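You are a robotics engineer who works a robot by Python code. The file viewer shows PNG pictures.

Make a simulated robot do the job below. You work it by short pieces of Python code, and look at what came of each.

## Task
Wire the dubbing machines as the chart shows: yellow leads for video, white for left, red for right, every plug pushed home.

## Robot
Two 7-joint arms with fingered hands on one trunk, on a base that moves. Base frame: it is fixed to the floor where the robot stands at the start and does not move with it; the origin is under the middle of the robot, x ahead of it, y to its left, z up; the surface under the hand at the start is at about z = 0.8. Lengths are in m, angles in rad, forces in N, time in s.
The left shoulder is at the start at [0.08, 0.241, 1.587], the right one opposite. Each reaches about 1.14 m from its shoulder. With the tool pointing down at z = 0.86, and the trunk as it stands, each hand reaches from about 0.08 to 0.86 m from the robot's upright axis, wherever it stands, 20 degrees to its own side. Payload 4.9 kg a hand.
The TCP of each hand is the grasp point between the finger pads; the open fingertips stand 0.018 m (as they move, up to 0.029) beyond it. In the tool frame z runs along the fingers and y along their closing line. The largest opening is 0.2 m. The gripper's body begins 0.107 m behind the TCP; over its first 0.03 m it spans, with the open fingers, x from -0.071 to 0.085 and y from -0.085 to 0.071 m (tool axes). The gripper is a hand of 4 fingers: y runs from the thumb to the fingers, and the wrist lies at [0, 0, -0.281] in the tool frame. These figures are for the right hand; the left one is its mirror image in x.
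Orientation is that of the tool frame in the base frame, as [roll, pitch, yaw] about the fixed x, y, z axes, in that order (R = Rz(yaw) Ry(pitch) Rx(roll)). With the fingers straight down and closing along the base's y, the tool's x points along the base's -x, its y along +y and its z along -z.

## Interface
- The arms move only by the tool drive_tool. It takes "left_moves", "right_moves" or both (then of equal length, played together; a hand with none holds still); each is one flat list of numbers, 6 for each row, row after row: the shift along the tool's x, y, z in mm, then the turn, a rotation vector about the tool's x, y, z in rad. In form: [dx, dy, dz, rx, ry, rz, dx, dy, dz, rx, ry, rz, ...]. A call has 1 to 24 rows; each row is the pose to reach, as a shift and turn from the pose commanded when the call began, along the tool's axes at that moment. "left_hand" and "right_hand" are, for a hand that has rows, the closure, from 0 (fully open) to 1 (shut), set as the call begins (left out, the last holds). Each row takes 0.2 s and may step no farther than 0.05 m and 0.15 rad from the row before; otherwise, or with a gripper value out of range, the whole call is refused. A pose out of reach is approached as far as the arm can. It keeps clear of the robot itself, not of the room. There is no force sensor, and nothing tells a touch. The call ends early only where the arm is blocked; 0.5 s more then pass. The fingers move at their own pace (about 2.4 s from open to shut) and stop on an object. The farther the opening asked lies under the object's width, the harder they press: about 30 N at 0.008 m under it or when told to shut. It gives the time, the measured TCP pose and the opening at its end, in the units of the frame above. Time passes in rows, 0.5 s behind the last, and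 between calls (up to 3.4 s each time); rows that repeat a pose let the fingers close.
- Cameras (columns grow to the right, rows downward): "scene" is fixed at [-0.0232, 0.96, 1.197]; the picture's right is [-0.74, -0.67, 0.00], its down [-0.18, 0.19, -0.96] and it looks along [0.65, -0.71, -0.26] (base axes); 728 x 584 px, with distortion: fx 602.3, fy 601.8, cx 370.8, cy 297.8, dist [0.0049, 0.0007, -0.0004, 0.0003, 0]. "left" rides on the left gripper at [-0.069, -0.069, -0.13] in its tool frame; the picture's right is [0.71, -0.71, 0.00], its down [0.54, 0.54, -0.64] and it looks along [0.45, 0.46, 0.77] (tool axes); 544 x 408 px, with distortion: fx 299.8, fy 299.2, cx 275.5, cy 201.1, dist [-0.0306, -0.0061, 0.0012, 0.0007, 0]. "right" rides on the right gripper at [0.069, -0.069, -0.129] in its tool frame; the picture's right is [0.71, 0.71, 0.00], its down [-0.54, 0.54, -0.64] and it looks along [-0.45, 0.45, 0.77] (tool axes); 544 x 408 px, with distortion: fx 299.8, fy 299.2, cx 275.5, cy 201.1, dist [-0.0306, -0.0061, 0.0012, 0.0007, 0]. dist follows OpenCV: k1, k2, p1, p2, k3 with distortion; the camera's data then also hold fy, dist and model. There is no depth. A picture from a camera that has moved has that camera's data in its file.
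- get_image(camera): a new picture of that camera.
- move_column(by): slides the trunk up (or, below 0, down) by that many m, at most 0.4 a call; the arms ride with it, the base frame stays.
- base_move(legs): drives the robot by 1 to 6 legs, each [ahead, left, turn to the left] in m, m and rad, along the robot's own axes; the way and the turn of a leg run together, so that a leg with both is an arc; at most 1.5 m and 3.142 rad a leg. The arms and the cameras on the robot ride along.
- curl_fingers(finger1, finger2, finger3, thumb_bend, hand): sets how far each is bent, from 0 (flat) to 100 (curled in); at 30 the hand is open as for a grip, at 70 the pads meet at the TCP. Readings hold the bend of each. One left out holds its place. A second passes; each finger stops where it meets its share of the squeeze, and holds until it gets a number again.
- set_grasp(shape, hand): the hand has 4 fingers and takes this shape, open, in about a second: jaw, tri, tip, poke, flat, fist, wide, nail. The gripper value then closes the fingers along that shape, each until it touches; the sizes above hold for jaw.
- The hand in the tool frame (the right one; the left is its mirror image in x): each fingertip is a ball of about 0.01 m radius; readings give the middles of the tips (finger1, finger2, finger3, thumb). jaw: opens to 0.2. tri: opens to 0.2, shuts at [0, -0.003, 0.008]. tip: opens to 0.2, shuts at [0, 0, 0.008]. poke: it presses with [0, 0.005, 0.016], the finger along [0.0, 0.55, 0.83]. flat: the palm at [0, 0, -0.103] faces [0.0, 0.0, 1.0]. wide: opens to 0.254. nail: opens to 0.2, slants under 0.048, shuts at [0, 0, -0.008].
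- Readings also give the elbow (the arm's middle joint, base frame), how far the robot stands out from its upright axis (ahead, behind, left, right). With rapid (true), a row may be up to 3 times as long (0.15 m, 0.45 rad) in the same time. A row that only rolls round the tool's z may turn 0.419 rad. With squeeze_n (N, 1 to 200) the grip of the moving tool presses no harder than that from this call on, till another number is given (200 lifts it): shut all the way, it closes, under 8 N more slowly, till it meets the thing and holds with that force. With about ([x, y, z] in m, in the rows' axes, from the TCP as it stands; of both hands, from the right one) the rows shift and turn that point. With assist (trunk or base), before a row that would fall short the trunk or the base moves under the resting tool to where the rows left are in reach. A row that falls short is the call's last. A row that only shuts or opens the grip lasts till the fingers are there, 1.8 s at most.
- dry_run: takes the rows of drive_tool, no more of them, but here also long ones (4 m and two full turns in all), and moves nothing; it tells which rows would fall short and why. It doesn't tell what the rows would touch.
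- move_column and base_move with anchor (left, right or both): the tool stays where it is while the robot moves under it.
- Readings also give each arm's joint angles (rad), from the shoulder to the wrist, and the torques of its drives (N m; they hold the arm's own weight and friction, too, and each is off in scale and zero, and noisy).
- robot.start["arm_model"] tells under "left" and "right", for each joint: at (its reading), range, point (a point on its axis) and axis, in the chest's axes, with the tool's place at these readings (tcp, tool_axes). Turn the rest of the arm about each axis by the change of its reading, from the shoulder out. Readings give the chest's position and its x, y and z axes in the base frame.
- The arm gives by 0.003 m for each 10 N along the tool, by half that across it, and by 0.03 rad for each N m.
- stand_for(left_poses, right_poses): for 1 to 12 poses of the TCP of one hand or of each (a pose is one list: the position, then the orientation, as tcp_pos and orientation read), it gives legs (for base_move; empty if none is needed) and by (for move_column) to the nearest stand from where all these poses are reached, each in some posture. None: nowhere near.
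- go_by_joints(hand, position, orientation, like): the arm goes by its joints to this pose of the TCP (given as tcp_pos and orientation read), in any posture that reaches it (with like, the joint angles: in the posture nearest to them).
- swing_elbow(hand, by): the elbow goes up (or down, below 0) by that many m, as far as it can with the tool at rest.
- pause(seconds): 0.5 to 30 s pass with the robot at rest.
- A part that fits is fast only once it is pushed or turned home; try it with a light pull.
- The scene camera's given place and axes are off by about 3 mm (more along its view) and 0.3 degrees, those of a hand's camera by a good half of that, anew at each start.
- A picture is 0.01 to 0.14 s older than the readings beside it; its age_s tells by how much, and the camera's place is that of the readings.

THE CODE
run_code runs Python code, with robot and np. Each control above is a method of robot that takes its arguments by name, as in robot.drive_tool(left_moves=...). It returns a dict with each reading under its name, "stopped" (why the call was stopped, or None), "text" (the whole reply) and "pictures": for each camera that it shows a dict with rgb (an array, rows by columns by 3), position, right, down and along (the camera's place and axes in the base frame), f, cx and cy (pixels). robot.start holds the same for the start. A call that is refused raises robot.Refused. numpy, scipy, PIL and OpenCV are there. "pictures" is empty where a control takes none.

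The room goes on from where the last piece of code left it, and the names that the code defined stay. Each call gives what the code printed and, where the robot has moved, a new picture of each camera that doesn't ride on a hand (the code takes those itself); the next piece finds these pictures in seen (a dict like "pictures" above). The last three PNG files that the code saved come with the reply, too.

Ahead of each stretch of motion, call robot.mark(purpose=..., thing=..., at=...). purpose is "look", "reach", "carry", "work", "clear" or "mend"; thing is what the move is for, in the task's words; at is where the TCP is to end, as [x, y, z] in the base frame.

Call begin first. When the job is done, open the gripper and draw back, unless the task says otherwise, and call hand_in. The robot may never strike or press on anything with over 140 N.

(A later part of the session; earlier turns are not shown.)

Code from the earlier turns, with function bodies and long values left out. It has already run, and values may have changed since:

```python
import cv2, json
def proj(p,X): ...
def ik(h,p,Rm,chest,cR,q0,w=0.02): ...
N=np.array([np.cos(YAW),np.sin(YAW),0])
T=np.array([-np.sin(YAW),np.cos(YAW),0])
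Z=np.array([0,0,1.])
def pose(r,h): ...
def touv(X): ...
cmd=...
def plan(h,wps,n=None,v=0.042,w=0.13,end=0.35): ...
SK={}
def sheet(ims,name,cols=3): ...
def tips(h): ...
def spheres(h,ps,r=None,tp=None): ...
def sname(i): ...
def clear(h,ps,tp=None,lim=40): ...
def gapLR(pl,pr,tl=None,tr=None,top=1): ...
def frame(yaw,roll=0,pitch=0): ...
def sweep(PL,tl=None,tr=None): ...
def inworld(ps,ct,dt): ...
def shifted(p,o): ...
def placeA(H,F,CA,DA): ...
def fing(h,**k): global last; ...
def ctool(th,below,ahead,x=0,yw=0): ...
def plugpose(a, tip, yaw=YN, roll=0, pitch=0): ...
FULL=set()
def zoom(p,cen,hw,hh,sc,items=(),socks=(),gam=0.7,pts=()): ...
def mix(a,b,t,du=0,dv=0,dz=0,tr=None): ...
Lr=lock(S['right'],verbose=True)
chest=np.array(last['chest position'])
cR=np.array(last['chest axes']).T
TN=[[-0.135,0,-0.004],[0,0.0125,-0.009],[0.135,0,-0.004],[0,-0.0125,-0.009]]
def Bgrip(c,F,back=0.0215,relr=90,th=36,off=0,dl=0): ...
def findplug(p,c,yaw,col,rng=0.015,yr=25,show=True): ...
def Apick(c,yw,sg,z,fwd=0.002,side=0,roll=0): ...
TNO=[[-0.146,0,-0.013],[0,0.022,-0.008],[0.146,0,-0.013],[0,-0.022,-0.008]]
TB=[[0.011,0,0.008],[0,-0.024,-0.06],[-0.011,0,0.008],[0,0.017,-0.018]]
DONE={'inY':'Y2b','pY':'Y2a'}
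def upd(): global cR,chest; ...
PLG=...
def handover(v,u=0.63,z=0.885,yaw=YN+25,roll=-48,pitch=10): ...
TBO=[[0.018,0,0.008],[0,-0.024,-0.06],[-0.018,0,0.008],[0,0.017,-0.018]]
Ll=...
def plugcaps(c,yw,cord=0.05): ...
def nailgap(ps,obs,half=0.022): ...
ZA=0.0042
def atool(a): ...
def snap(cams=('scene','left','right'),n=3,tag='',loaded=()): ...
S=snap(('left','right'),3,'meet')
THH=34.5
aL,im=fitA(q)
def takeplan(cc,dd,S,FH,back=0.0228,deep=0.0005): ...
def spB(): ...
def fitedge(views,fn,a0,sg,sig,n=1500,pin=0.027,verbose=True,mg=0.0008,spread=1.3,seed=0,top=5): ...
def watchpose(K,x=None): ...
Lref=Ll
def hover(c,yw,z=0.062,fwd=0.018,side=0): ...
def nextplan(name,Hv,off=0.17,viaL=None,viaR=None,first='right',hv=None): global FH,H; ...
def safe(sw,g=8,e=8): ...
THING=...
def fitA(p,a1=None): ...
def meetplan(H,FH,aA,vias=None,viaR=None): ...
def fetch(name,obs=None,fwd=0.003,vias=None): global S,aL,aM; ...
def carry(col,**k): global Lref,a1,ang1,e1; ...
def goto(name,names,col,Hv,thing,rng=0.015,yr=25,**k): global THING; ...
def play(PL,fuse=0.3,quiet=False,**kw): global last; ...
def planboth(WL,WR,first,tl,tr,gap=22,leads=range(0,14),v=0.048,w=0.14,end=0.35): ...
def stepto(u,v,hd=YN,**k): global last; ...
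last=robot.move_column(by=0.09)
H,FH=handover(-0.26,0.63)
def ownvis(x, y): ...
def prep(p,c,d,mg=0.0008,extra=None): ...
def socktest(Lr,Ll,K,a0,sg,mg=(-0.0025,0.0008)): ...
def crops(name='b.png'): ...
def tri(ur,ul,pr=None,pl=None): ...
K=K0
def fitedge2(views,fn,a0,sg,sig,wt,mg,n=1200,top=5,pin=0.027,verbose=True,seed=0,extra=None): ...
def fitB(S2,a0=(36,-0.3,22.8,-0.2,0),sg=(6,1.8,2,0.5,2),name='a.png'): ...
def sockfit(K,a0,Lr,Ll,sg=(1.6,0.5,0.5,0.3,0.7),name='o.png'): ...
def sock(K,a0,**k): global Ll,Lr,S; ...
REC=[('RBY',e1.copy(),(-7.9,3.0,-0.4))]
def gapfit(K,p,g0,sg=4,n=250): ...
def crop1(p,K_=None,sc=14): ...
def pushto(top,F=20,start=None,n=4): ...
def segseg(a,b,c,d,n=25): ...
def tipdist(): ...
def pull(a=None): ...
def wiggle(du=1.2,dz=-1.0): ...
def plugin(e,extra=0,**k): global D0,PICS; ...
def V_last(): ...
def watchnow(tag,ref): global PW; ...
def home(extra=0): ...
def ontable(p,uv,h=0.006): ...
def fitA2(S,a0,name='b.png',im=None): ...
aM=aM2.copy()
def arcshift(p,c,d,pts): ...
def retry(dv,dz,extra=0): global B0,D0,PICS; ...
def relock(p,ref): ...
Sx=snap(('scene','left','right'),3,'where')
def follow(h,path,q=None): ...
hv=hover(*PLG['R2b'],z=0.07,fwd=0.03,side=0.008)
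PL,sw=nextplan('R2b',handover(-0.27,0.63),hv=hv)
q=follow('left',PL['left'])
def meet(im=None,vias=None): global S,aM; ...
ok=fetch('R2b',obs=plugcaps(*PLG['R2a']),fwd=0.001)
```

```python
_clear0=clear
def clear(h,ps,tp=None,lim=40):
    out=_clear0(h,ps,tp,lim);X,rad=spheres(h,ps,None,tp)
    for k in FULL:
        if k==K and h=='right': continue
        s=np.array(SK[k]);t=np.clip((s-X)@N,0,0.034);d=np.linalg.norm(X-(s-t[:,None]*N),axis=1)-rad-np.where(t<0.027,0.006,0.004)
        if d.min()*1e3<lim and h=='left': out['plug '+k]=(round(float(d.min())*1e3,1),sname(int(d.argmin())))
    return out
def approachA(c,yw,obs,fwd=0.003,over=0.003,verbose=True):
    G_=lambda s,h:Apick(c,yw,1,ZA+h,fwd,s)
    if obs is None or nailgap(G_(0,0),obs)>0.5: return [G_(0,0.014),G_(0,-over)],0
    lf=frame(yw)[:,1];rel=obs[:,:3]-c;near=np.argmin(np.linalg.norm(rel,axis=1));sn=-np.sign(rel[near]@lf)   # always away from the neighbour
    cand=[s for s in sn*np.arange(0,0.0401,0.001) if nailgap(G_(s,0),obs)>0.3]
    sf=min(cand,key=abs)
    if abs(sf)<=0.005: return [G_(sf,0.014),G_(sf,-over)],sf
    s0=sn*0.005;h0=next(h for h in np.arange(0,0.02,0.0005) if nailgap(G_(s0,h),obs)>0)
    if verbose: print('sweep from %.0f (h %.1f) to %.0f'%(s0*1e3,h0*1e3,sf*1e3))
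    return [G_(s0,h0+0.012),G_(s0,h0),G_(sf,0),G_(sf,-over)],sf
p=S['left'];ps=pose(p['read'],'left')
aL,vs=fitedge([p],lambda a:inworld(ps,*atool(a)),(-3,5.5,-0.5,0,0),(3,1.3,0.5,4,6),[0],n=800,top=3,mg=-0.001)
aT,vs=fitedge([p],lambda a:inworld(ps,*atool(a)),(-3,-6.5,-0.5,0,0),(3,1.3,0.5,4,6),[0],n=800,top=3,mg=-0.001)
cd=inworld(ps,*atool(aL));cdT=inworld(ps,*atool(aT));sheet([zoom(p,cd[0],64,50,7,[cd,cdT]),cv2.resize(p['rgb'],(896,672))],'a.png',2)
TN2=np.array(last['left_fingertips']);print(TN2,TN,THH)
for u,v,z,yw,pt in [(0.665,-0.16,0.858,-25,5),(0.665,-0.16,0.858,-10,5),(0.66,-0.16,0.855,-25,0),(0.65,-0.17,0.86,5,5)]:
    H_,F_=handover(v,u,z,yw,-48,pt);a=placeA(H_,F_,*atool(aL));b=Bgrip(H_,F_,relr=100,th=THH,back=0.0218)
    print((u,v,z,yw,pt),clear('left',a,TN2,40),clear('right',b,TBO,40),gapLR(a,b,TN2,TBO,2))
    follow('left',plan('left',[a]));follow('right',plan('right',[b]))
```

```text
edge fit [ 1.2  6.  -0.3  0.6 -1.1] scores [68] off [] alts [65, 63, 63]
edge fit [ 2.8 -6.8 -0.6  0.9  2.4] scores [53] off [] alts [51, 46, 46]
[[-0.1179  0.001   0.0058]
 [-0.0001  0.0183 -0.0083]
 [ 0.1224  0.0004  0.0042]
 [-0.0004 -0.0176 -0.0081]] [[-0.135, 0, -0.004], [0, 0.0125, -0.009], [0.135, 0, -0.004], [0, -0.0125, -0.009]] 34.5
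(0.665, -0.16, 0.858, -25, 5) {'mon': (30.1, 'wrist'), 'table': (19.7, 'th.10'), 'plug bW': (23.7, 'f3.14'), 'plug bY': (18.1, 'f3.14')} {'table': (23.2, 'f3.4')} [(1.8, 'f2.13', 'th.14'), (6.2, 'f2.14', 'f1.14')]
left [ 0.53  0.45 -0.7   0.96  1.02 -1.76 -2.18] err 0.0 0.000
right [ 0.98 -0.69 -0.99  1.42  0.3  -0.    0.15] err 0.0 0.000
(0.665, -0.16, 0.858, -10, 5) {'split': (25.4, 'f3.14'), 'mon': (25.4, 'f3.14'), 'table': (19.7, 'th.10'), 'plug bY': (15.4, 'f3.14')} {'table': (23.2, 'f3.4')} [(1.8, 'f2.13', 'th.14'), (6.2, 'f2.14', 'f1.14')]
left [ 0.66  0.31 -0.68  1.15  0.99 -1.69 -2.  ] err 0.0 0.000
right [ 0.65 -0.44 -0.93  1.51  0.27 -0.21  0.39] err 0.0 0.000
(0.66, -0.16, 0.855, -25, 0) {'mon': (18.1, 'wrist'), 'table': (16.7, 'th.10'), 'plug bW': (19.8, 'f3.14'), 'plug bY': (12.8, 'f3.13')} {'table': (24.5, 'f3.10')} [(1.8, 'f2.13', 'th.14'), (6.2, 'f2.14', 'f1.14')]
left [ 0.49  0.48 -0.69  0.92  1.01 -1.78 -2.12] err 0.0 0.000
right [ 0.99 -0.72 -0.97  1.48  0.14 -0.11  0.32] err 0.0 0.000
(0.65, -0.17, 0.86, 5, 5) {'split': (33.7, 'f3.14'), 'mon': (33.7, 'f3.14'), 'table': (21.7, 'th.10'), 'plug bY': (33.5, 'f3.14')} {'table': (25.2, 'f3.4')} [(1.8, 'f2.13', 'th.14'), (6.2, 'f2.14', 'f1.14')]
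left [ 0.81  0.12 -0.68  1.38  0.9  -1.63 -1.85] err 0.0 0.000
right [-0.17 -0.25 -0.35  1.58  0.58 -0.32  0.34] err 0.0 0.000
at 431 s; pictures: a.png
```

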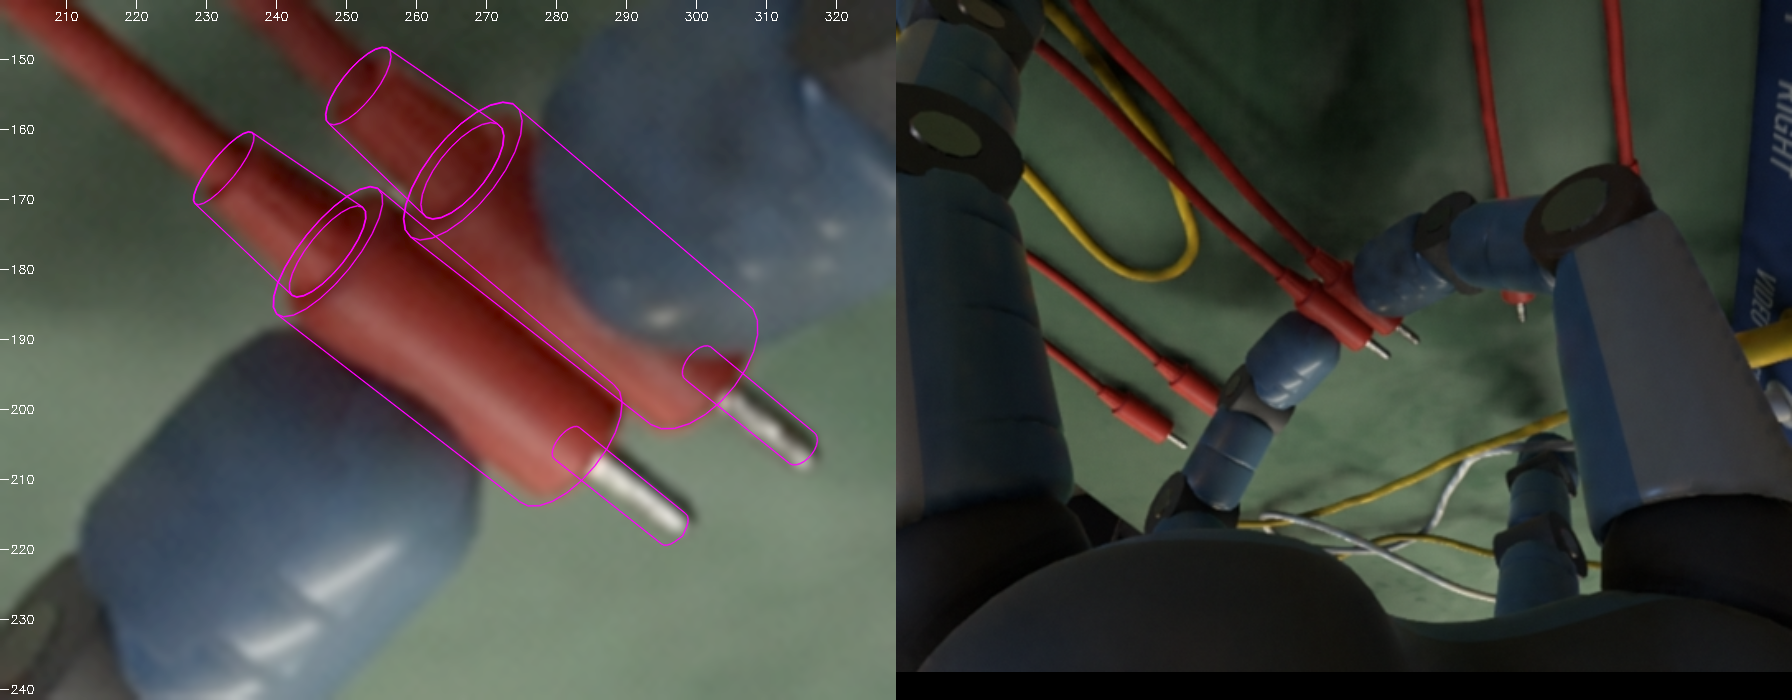

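```python
for u,v,z,yw,pt in [(0.662,-0.16,0.858,25,5),(0.662,-0.16,0.858,35,5),(0.662,-0.16,0.86,35,10),(0.665,-0.18,0.858,35,5)]:
    H_,F_=handover(v,u,z,yw,-48,pt);a=placeA(H_,F_,*atool(aL));b=Bgrip(H_,F_,relr=100,th=THH,back=0.0222)
    print((u,v,z,yw,pt),clear('left',a,TN2,40),clear('right',b,TBO,40))
    follow('left',plan('left',[a]));follow('right',plan('right',[b]))
for rr in (90,100,110):
    for th in (34.5,38):
        b=Bgrip(H_,F_,relr=rr,th=th,back=0.0222);print(rr,th,gapLR(a,b,TN2,TBO,2),gapLR(a,b,TN2,TB,2))
print(TB,TBO,last['right_fingertips'])
```

```text
(0.662, -0.16, 0.858, 25, 5) {'split': (25.8, 'f3.14'), 'mon': (25.8, 'f3.14'), 'table': (19.7, 'th.10')} {'table': (23.1, 'f3.4')}
left [ 0.93 -0.06 -0.65  1.53  0.81 -1.48 -1.69] err 0.0 0.000
right [-0.58 -0.13  0.15  1.48  1.1  -0.67 -0.23] err 0.0 0.000
(0.662, -0.16, 0.858, 35, 5) {'split': (33.5, 'f3.14'), 'mon': (33.5, 'f3.14'), 'table': (19.7, 'th.10')} {'table': (23.1, 'f3.4')}
left [ 0.99 -0.16 -0.64  1.61  0.74 -1.4  -1.63] err 0.0 0.000
right [-0.62 -0.06  0.27  1.41  1.16 -0.9  -0.39] err 0.0 0.000
(0.662, -0.16, 0.86, 35, 10) {'split': (34.0, 'f3.14'), 'mon': (34.0, 'f3.14'), 'table': (21.9, 'th.10')} {'table': (20.8, 'f3.4')}
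left [ 1.03 -0.21 -0.65  1.65  0.72 -1.36 -1.72] err 0.0 0.000
right [-0.6  -0.07  0.26  1.38  1.27 -0.86 -0.55] err 0.0 0.000
(0.665, -0.18, 0.858, 35, 5) {'split': (30.5, 'f3.14'), 'mon': (30.5, 'f3.14'), 'table': (19.7, 'th.10')} {'table': (23.1, 'f3.4')}
left [ 0.96 -0.17 -0.66  1.61  0.74 -1.36 -1.6 ] err 0.0 0.000
right [-0.6  -0.07  0.31  1.42  1.16 -0.94 -0.42] err 0.0 0.000
90 34.5 [(0.2, 'f2.12', 'th.14'), (8.2, 'f2.14', 'f1.14')] [(0.2, 'f2.12', 'th.14'), (5.0, 'f2.14', 'f1.14')]
90 38 [(1.8, 'f2.12', 'th.14'), (8.0, 'f2.14', 'f1.14')] [(1.8, 'f2.12', 'th.14'), (4.8, 'f2.14', 'f1.14')]
100 34.5 [(2.2, 'f2.13', 'th.14'), (6.5, 'f2.14', 'f1.14')] [(2.2, 'f2.13', 'th.14'), (3.7, 'f2.14', 'f1.14')]
100 38 [(3.6, 'f2.13', 'th.14'), (6.3, 'f2.14', 'f1.14')] [(3.5, 'f2.14', 'f1.14'), (3.6, 'f2.13', 'th.14')]
110 34.5 [(4.3, 'f2.13', 'th.14'), (4.8, 'f2.14', 'f1.14')] [(2.4, 'f2.14', 'f1.14'), (4.3, 'f2.13', 'th.14')]
110 38 [(4.6, 'f2.14', 'f1.14'), (5.6, 'f2.13', 'th.14')] [(2.3, 'f2.14', 'f1.14'), (5.6, 'f2.13', 'th.14')]
[[0.011, 0, 0.008], [0, -0.024, -0.06], [-0.011, 0, 0.008], [0, 0.017, -0.018]] [[0.018, 0, 0.008], [0, -0.024, -0.06], [-0.018, 0, 0.008], [0, 0.017, -0.018]] [[0.0174, -0.0005, 0.0092], [-0.0003, -0.0235, -0.0595], [-0.0168, 0.0, 0.0079], [-0.0004, 0.0164, -0.0188]]
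at 431 s; pictures: none, as the robot has not moved
```

```python
H,FH=handover(-0.17,0.665,0.858,28,-48,5)
a=placeA(H,FH,*atool(aL));b=Bgrip(H,FH,relr=100,th=THH,off=0.035,back=0.025)
PL,sw=planboth([mix(cmd['left'],a,0.2,dz=0.028,tr=0.12),mix(cmd['left'],a,0.65,dz=0.018,tr=0.65),a],[b],'left',TN2,TBO,gap=12,w=0.11,v=0.04)
follow('left',PL['left']);follow('right',PL['right'])
if safe(sw,3,8):
    robot.mark(purpose='mend',thing='both red plugs came up together: bring them low to the right hand, which takes one',at=[float(x) for x in a[0]])
    r=play(PL,quiet=True);tips('left')
    S=snap(('left','right'),3,'meet');ps=pose(S['left']['read'],'left')
    aM,vs=fitedge2([S['left'],S['right']],lambda a:inworld(ps,*atool(a)),aL,(1.2,0.8,0.8,3,4),[0,0.0009],[0.8,1.0],[-0.001,0.0],n=800,top=3)
    cd=inworld(ps,*atool(aM));sheet([zoom(vs[0],cd[0],64,50,6,[cd]),zoom(vs[1],cd[0],50,38,8,[cd])],'b.png',2)
```

```text
rows 16 lead 0 ((20.3, 'f2.11', 'f1.14', 15), {('left', 'table'): (19.7, 'th.10', 15), ('left', 'split'): (14.8, 'f3.14', 10), ('left', 'mon'): (14.8, 'f3.14', 10)})
left [ 0.94 -0.09 -0.66  1.55  0.79 -1.44 -1.65] err 0.0 0.000
right [-0.56 -0.18  0.21  1.57  1.13 -0.81 -0.28] err 0.0 0.000
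t 437.1 [26.0, 72.0, 19.0, 62.0] [[-115.3, 0.5, 6.9], [-0.1, 18.3, -8.3], [124.6, -0.3, 3.2], [-0.4, -17.6, -8.1]]
edge fit [2.1 6.  1.2 0.6 1.1] scores [60, 3] off [[1.6, 0.9]] alts [47, 47, 47]
at 438 s; pictures: scene, b.png
```

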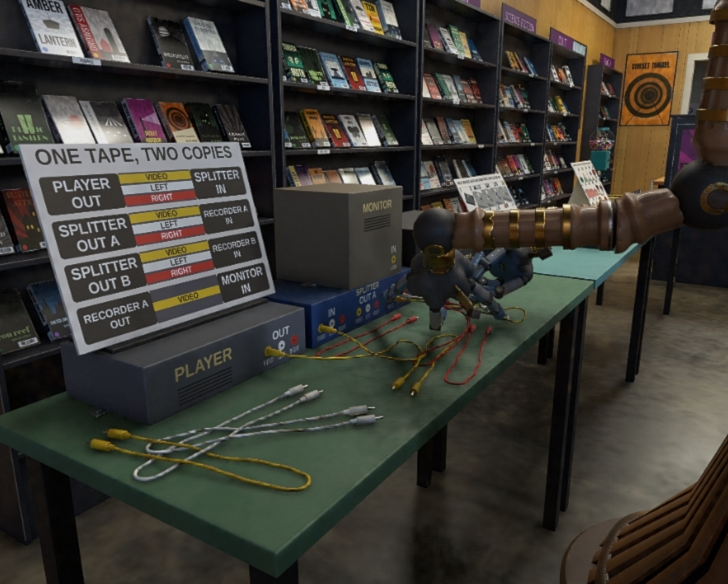

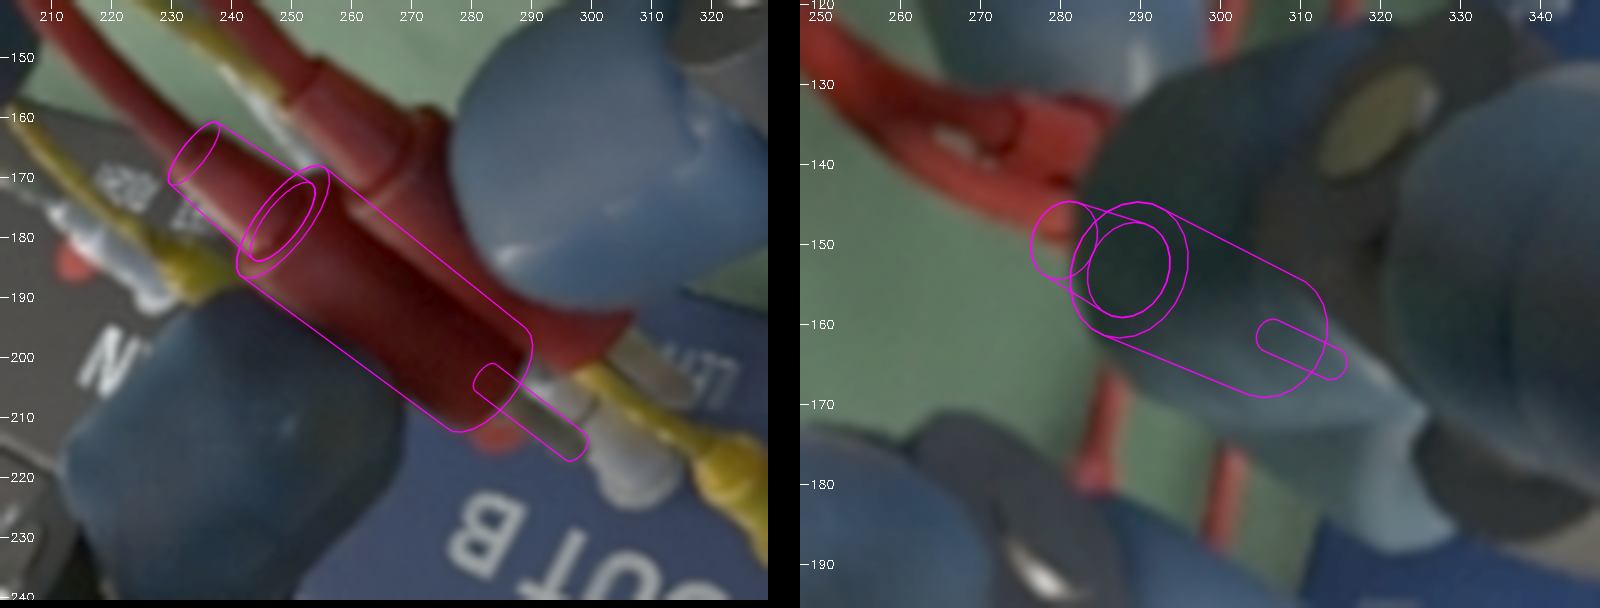

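```python
aM=np.array([1.7,6,0.5,0.6,0])
cc,dd=inworld(pose(S['left']['read'],'left'),*atool(aM));PL=takeplan(cc,dd,S,FH,0.0218,deep=0.0)
THING='red plug for Recorder B'
robot.mark(purpose='reach',thing=THING+', from the left hand',at=[float(x) for x in PL['right'][-1][0]])
play(PL,fuse=0,quiet=True);fing('right',finger1=72.5,finger3=72.5);print('B spacing %.1f'%spB());tips('left')
Sx=snap(('left','right'),3,'both');cd=inworld(pose(Sx['left']['read'],'left'),*atool(aM))
sheet([zoom(Sx['left'],cd[0],72,56,6),zoom(Sx['right'],cd[0],54,42,8)],'b.png',2)
```

```text
3 [(1.8, 'f2.14', 'f1.14'), (2.1, 'f2.13', 'th.14'), (9.2, 'f2.14', 'f3.14')]
right t 439.9 [70.0, 100.0, 70.0, 84.0] [[10.8, -0.3, 7.8], [-0.3, -23.5, -59.5], [-9.9, -0.8, 7.5], [-0.2, 16.9, -18.0]]
B spacing 20.7
t 439.9 [26.0, 72.0, 19.0, 62.0] [[-115.3, 0.5, 6.9], [0.1, 18.2, -6.7], [124.6, -0.3, 3.2], [-0.4, -17.6, -8.1]]
at 440 s; pictures: scene, b.png
```

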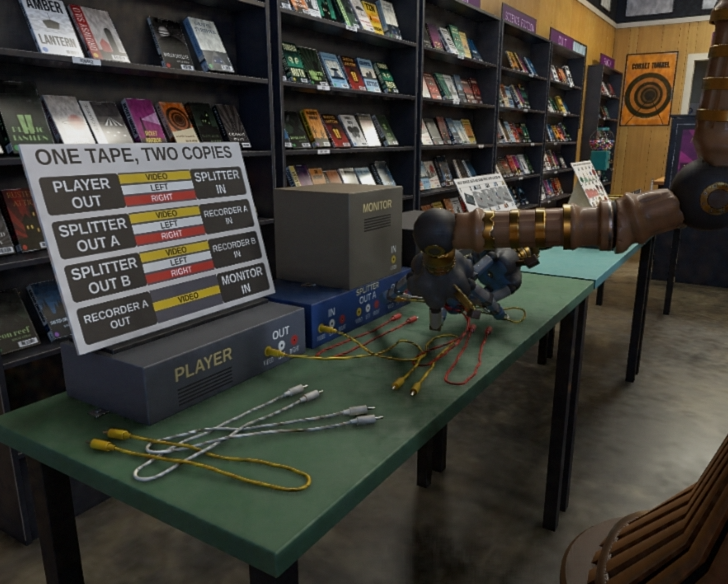

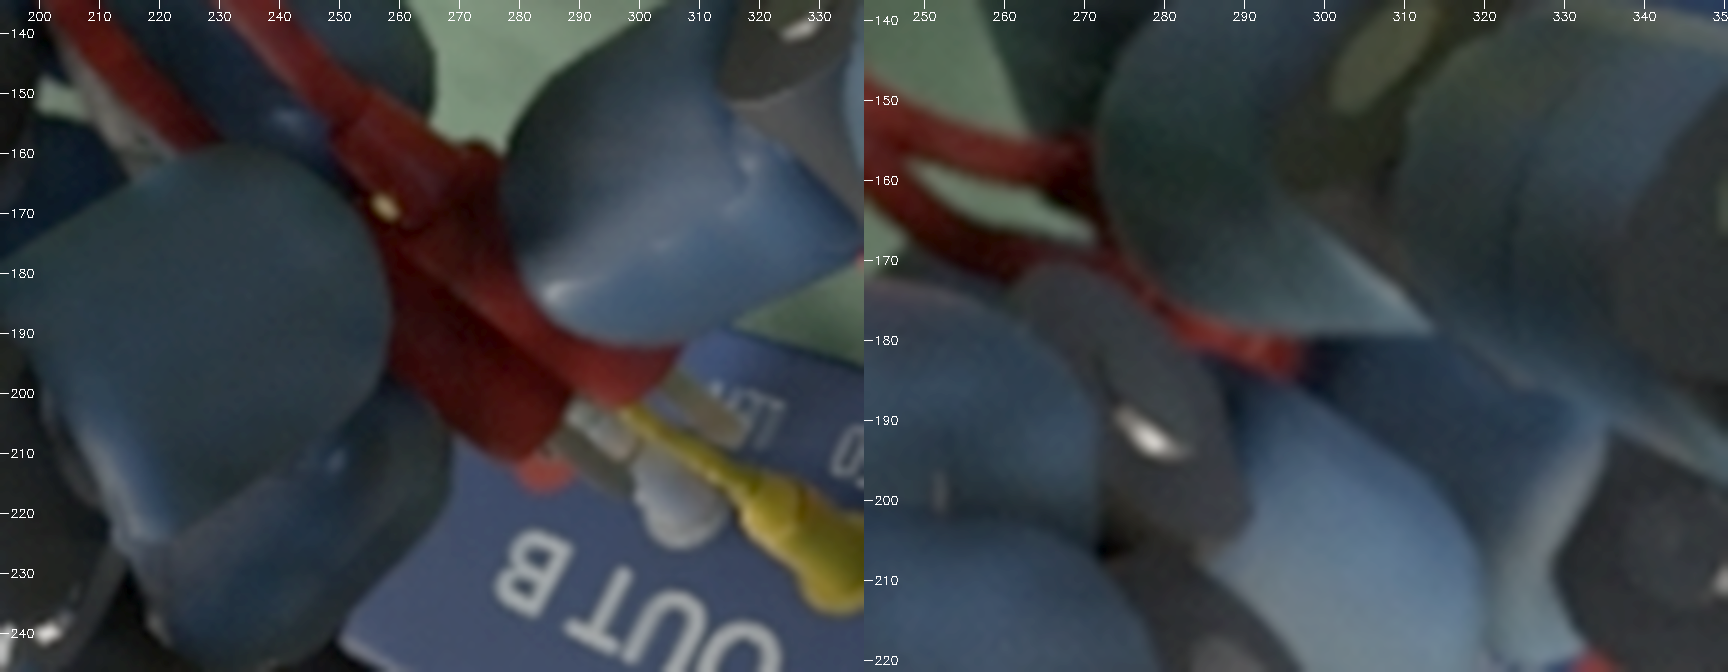

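```python
p_,R_=cmd['left'];fw=R_[:,0];upA=-R_[:,2];lf=-R_[:,1];a2=(p_+0.012*fw+0.045*upA+0.008*lf,R_)
RL=[(p_+0.002*fw+0.001*lf,R_),(p_+0.004*fw+0.003*lf,R_),(p_+0.007*fw+0.005*upA+0.004*lf,R_),(p_+0.011*fw+0.022*upA+0.006*lf,R_),a2]
print(sweep({'left':RL},TNO,TB))
robot.mark(purpose='clear',thing='left hand off the red plugs',at=[float(x) for x in a2[0]])
play({'left':RL},left_hand=0.87,squeeze_n=200,quiet=True)
print('B spacing %.1f'%spB());S2=snap(('left','right'),3,'taken');aH=fitB(S2)
sheet([cv2.resize(S2['left']['rgb'],(816,612)),cv2.resize(S2['right']['rgb'],(816,612))],'b.png',2)
```

```text
((2.8, 'f2.13', 'th.14', 0), {('left', 'split'): (2.6, 'f3.14', 2), ('left', 'mon'): (2.6, 'f3.14', 2), ('left', 'table'): (14.6, 'th.10', 1)})
B spacing 20.9
edge fit [35.6 -0.1 21.4 -0.4 -0.8] scores [14, 97] off [[-1.5, 1.5]] alts [84, 83, 81, 78, 78]
at 442 s; pictures: scene, a.png, b.png
```

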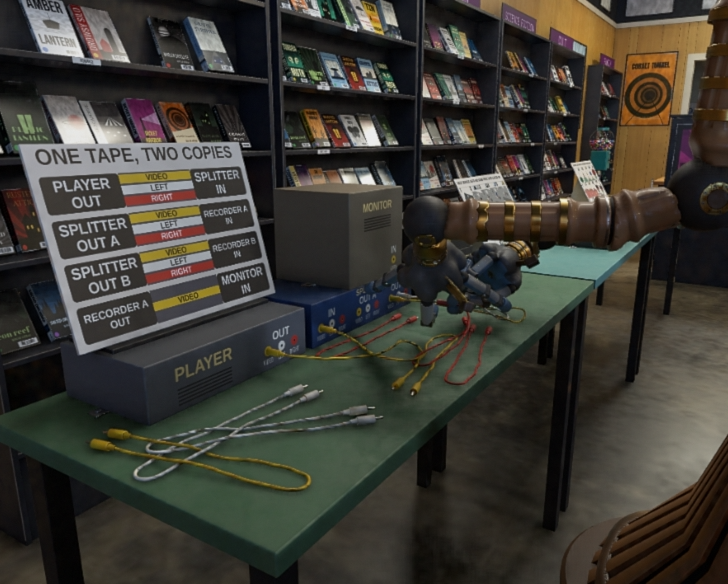

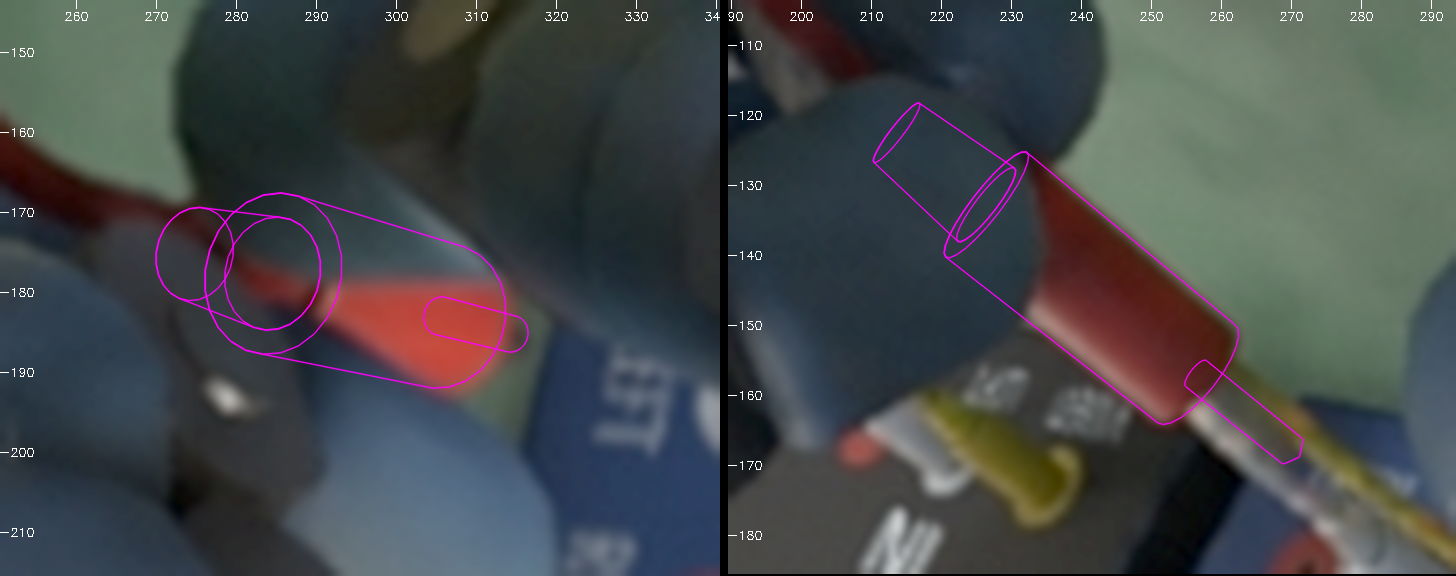

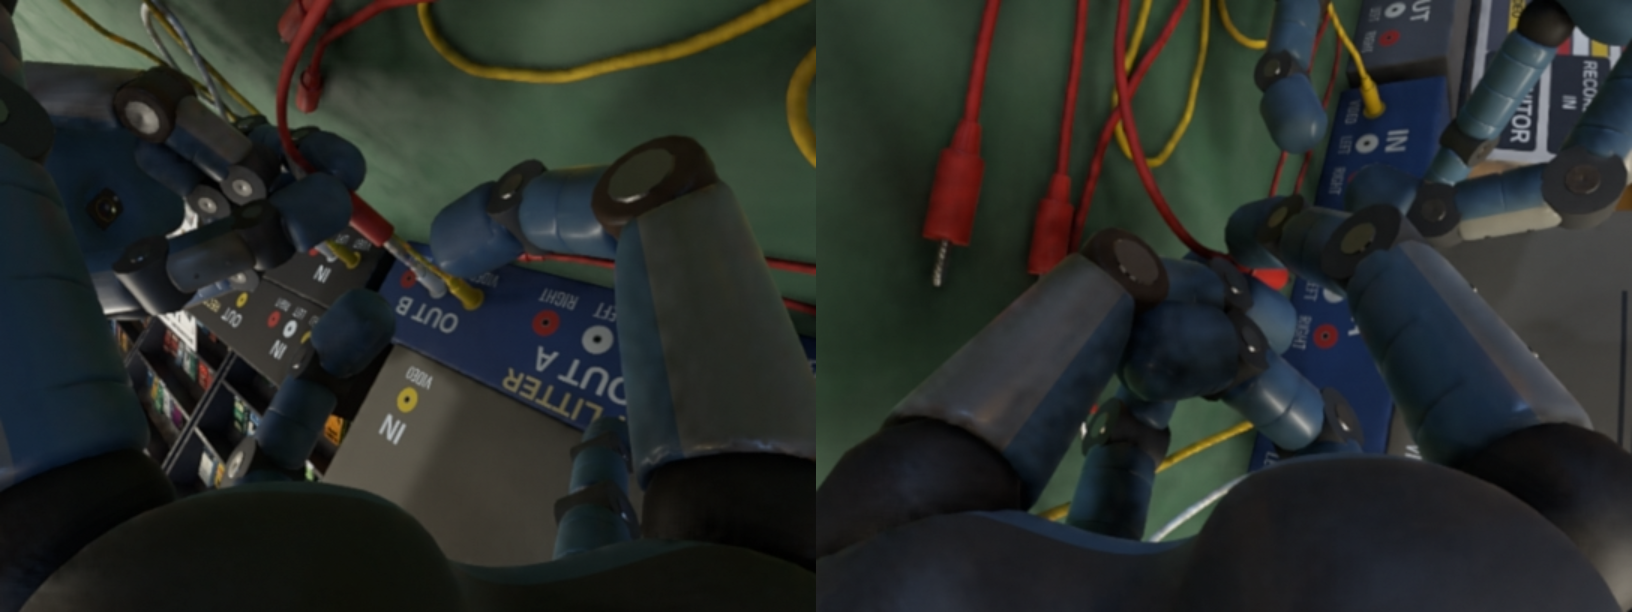

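```python
def plugsweep(PL,a,K_):
    w=(1e9,);ct,dt=ctool(*a);Rr=[cmd['right']]+list(PL['right']);P_=[mix(Rr[i],Rr[i+1],t) for i in range(len(Rr)-1) for t in(0.33,0.66,1)]
    for i,ps in enumerate(P_):
        c,d=inworld(ps,ct,dt);X,rad=spheres('right',ps,None,TB);s_=np.array([-0.012,0,0.01,0.018,0.026])
        X=np.vstack([X,c+s_[:,None]*d]);rad=np.r_[rad,0.006,0.006,0.006,0.002,0.002]
        for k in FULL:
            s=np.array(SK[k]);t=np.clip((s-X)@N,0,0.05);dd=np.linalg.norm(X-(s-t[:,None]*N),axis=1)-rad-np.where(t<0.027,0.006,np.where(t<0.037,0.004,0.002));j=int(dd.argmin())
            if dd[j]*1e3<w[0]: w=(round(float(dd[j])*1e3,1),k,'plug' if j>=len(X)-5 else sname(j),i//3,len(Rr)-1)
    return w
def sockplan(K,aH,first='right',viaL=None,viaR=None,wx=None):
    X=np.array(SK[K]);wA=watchpose(K,wx);pb5=plugpose(aH,X-0.005*N);c,d=inworld(cmd['right'],*ctool(*aH));dv=(c-X)@T
    far=plugpose(aH,X-0.06*N+0.026*Z+0.12*dv*T)
    if viaR is None:
        viaR=[mix(cmd['right'],far,0.45,tr=0.6,dz=0.012+max(0,0.88-c[2])*0.7)]+([far] if abs(dv)>0.09 else [])
    WR=viaR+[plugpose(aH,X-0.024*N+0.004*Z),pb5]
    WL=(viaL or [mix(cmd['left'],wA,0.45,du=-0.018,dv=0.02,dz=0.012)])+[wA]
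    PL,sw=planboth(WL,WR,first,TNO,TB,gap=18,v=0.045,w=0.13);print('plugs',plugsweep(PL,aH,K));return PL,sw
K='RBR';PL,sw=sockplan(K,aH);follow('left',PL['left']);follow('right',PL['right'])
print(clear('left',cmd['left'],TNO,30),clear('left',cmd['left'],None,30),[clear('left',x,TNO,30) for x in PL['left'][:5]])
```

```text
rows 11 lead 1 ((18.2, 'f2.10', 'f1.4', 4), {('left', 'split'): (11.7, 'f3.14', 0), ('left', 'mon'): (9.3, 'f3.14', 0), ('left', 'rec'): (16.9, 'f3.14', 10), ('right', 'table'): (22.9, 'f1.14', 10)})
plugs (3.9, 'RBW', 'f1.12', 10, 11)
left [ 0.39  0.38 -0.82  1.34  0.96 -1.72 -1.26] err 0.0 0.000
right [-0.42 -0.04  0.19  1.6  -0.14 -0.95  0.25] err 0.0 0.000
{'split': (11.7, 'f3.14'), 'mon': (9.3, 'f3.14')} {'split': (16.5, 'f3.14'), 'mon': (16.2, 'f3.14')} [{'split': (11.7, 'f3.14'), 'mon': (9.3, 'f3.14')}, {'split': (16.0, 'f3.14'), 'mon': (12.4, 'f3.14')}, {'split': (21.3, 'f3.14'), 'mon': (16.0, 'f3.14')}, {'split': (25.5, 'f3.14'), 'mon': (19.2, 'f3.14')}, {'split': (27.7, 'f3.14'), 'mon': (21.8, 'f3.14')}]
at 442 s; pictures: scene
```

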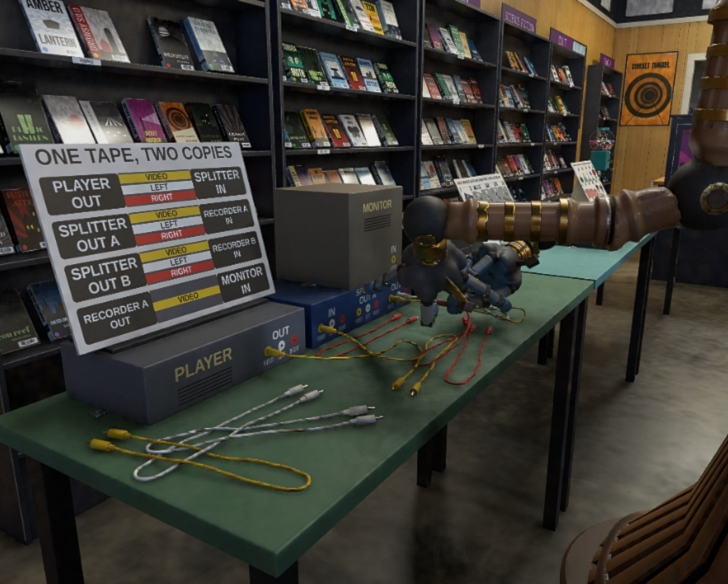

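```python
ok=carry('red');print(ok)
if ok: crops()
```

```text
rows 11 lead 1 ((18.2, 'f2.10', 'f1.4', 4), {('left', 'split'): (11.7, 'f3.14', 0), ('left', 'mon'): (9.3, 'f3.14', 0), ('left', 'rec'): (16.9, 'f3.14', 10), ('right', 'table'): (22.9, 'f1.14', 10)})
plugs (3.9, 'RBW', 'f1.12', 10, 11)
B spacing 21.3
left lock mm [-0.3 -0.7  1.4] mrad [-0.2 -2.2 -1. ] [('RBR', [0.1, 0.1]), ('RAW', [-0.2, 0.1]), ('RAR', [-0.0, -0.0])]
no sockets
edge fit [36.6 -0.  21.3 -0.3 -0.1] scores [5, 22] off [[-0.5, -0.1]] alts [23, 22, 22]
pin tip - socket [-6.1  1.4 -0.4] (shift [-0.2 -0.1  0.1] ) yaw, pitch [ 0.8 -1. ]
True
socket px [317.7 186.5] [378.2 281.4] tip px [315.1 184. ] [375.7 277.4]
at 445 s; pictures: scene, o.png, b.png
```

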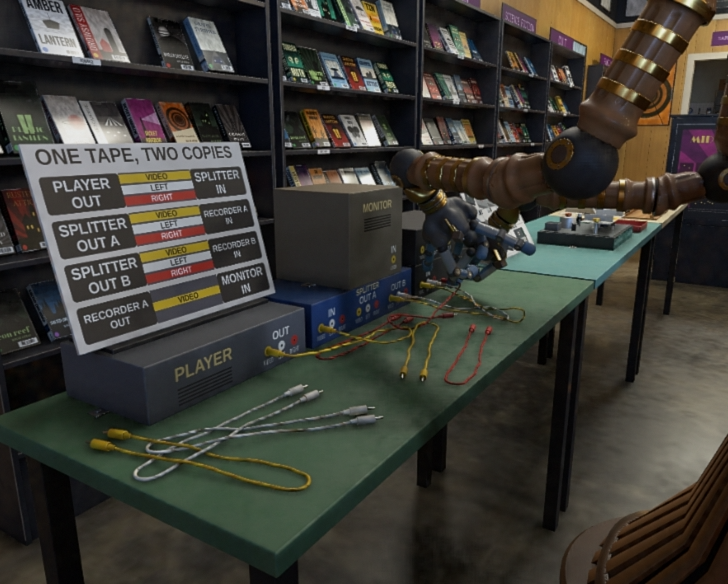

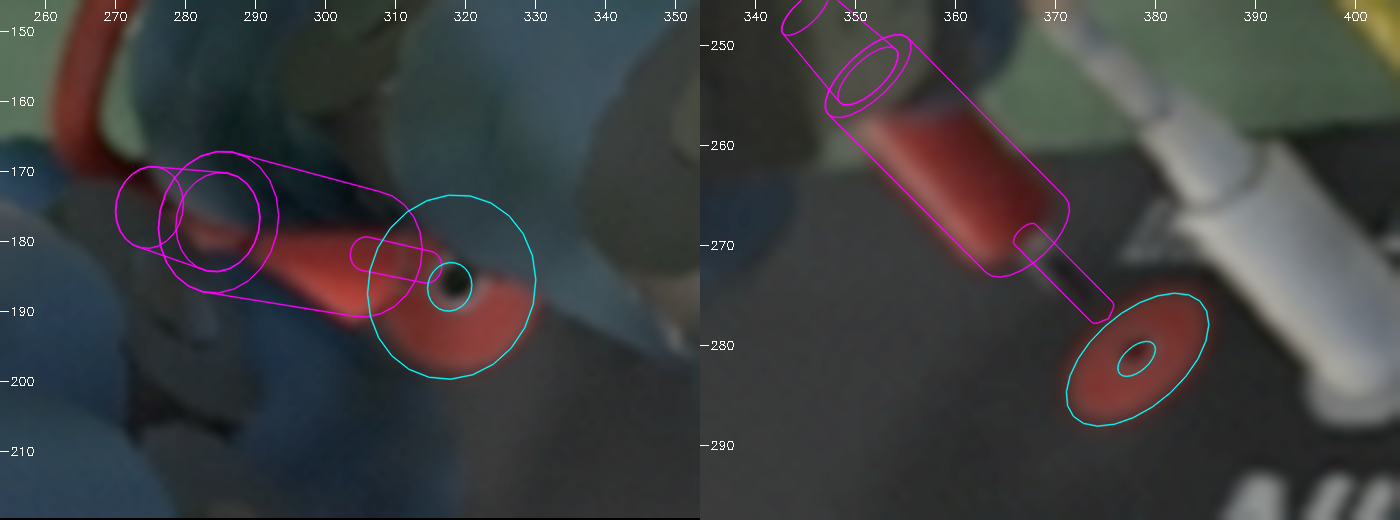

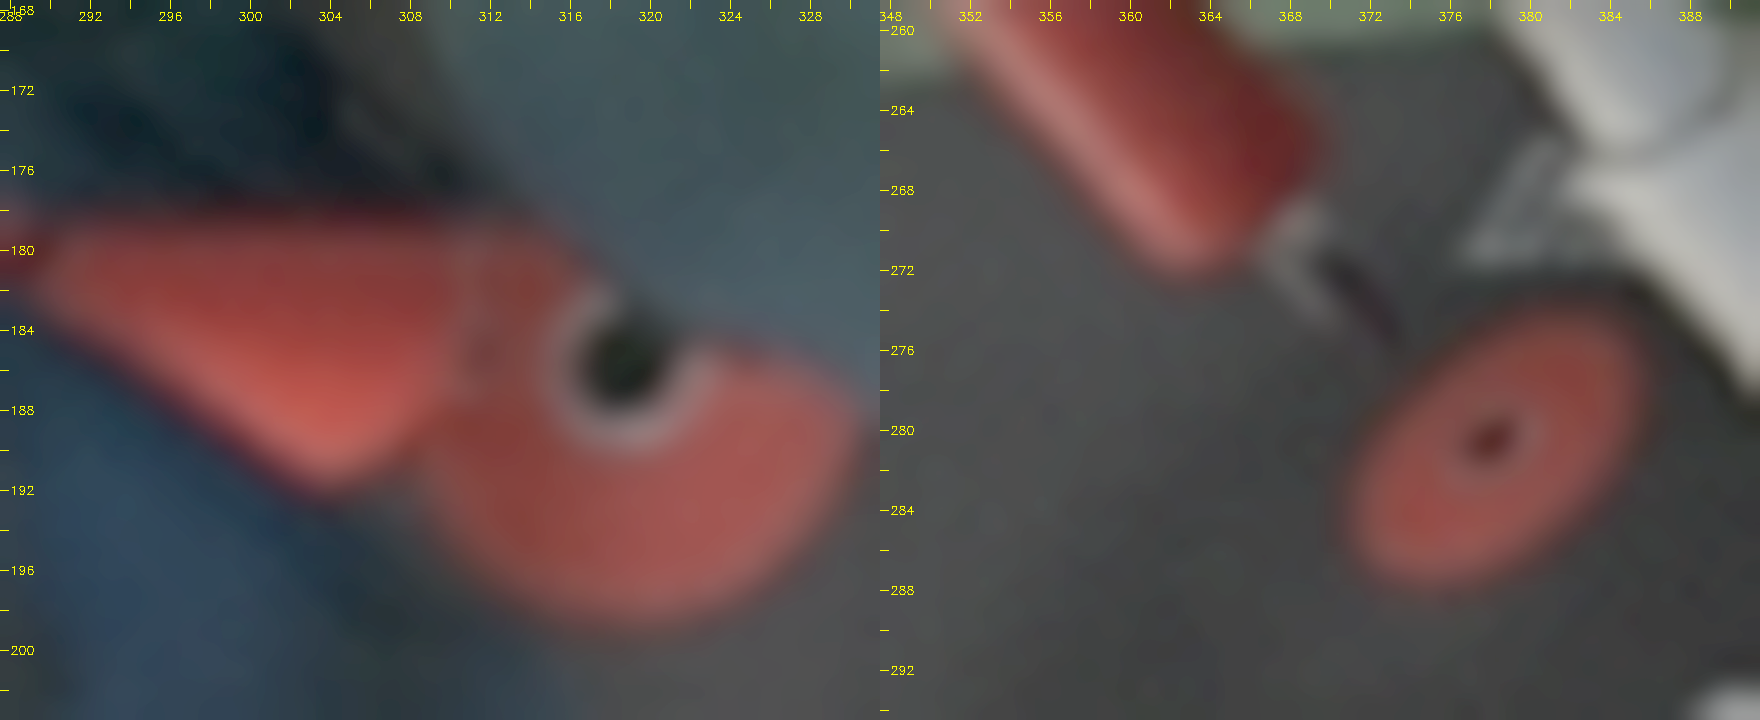

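```python
def trirel(dr,dl):
    X=np.array(SK[K]);return tri(proj(Lr,X)+dr,proj(Lref,X)+dl)
trirel((-6.8,-1.0),(-4.2,-4.7))
Lr0=Lr;Lr=shifted(Lr,np.array((318.6,186.1))-proj(Lr,np.array(SK[K])))
a1,e1,ang1=sockfit(K,(39,0,20.5,-0.3,-2),Lr,Lref,sg=(4,1.2,1.5,0.5,2.5))
Sx=snap(('scene',),6,'where')
sheet([cv2.resize(Sx['scene']['rgb'][260:400,300:540],None,fx=4,fy=4,interpolation=cv2.INTER_CUBIC),cv2.resize(S['right']['rgb'],(747,560))],'a.png',2)
sheet([cv2.resize(S['left']['rgb'],None,fx=2,fy=2,interpolation=cv2.INTER_CUBIC)],'b.png')
```

```text
tip - socket [-6.3 -1.8 -1.3] res [-0. -0. -0.  0.]
edge fit [38.6 -0.9 19.5 -0.4 -4.5] scores [8, 24] off [[0.2, -0.2]] alts [28, 27, 26]
pin tip - socket [-7.8 -2.2 -1.3] (shift [-0.   0.1 -0.1] ) yaw, pitch [-3.6 -2.9]
at 445 s; pictures: o.png, a.png, b.png
```

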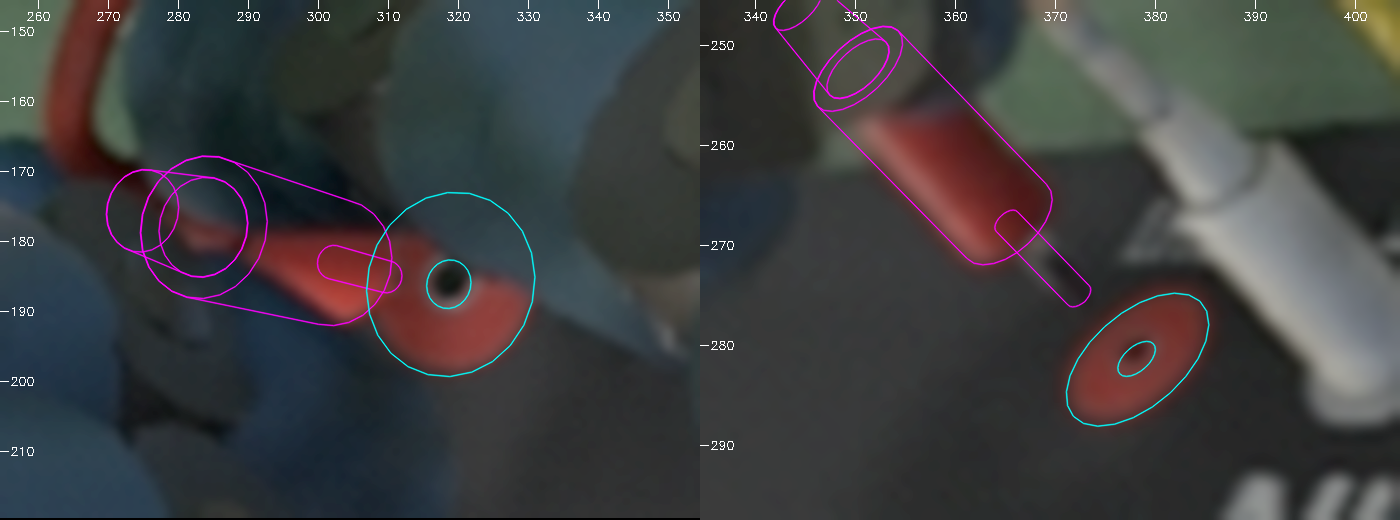

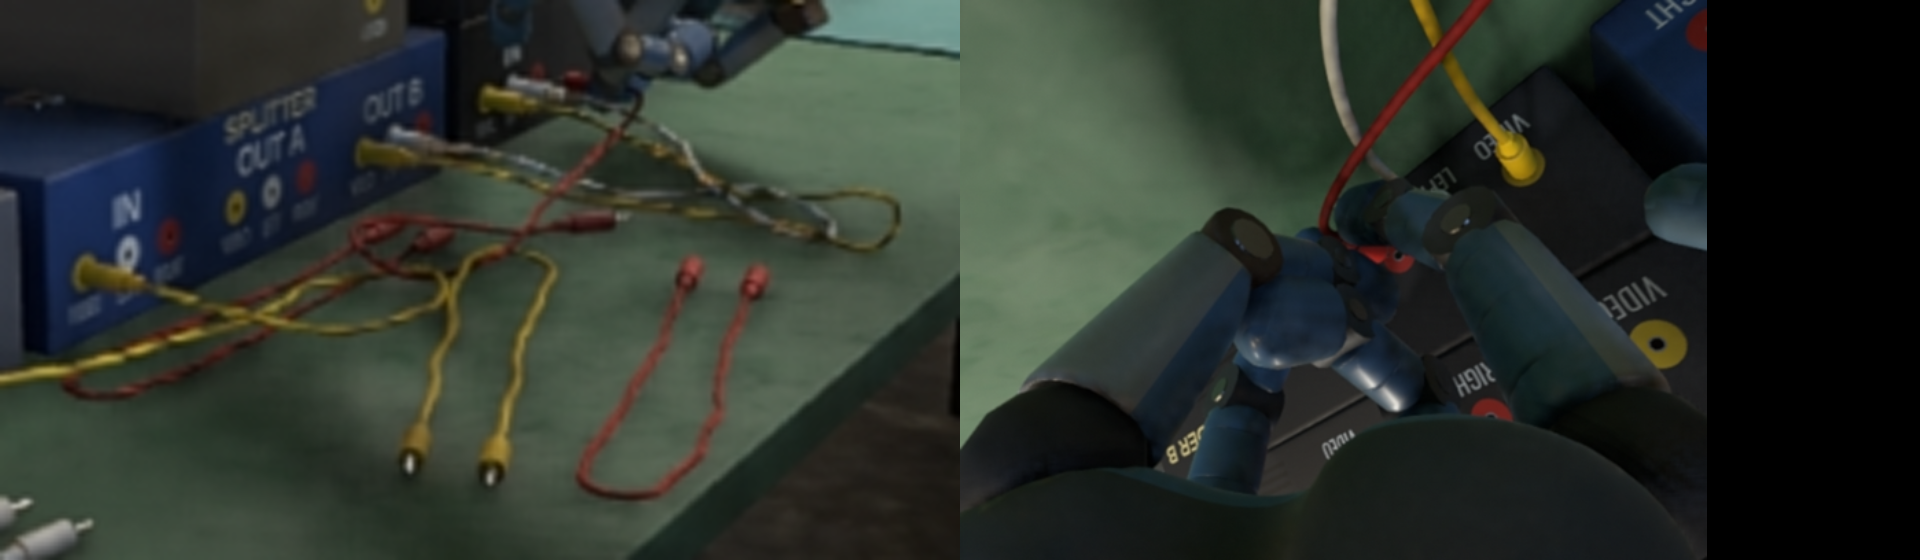

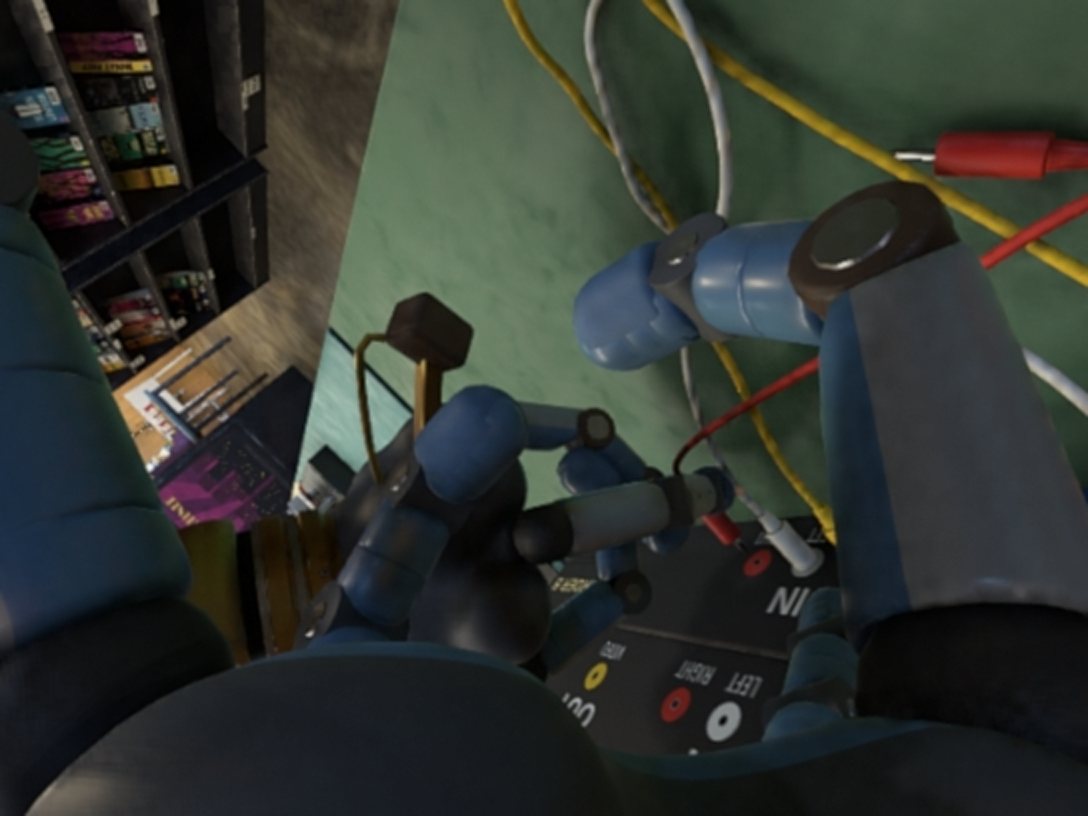

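```python
REC.append(('RBR',e1.copy(),(-6.3,-1.8,-1.3)))
ok=plugin([-6.9,-0.9,-2.1])
```

```text
force [ 1.5 -0.4  1.4] tips from socket [-44.2   2.5   0.9] bent -2.2 apart 20.3
[shift 0.4 1.1] gap 10.4 yaw 0.4 pitch -0.4 scores [14, 14, 11, 11, 11, 12, 11, 12, 13, 14, 14, 15, 15, 14, 13, 10, 7] hole grey 25
top 28.2 give [-4.9 -0.  -4.5] force [20.1  1.   1. ] tips from socket [-31.    1.5   1.8] bent -4.3 apart 20.5
[shift 1.2 1.0] tips 31.0, home at 33.8
force [-1.6  1.5  4.1] tips from socket [-32.6   1.5   3.7] bent 6.6 apart 21.5
[shift -0.2 0.6] HOME, see picture
at 448 s; pictures: scene, o.png
```

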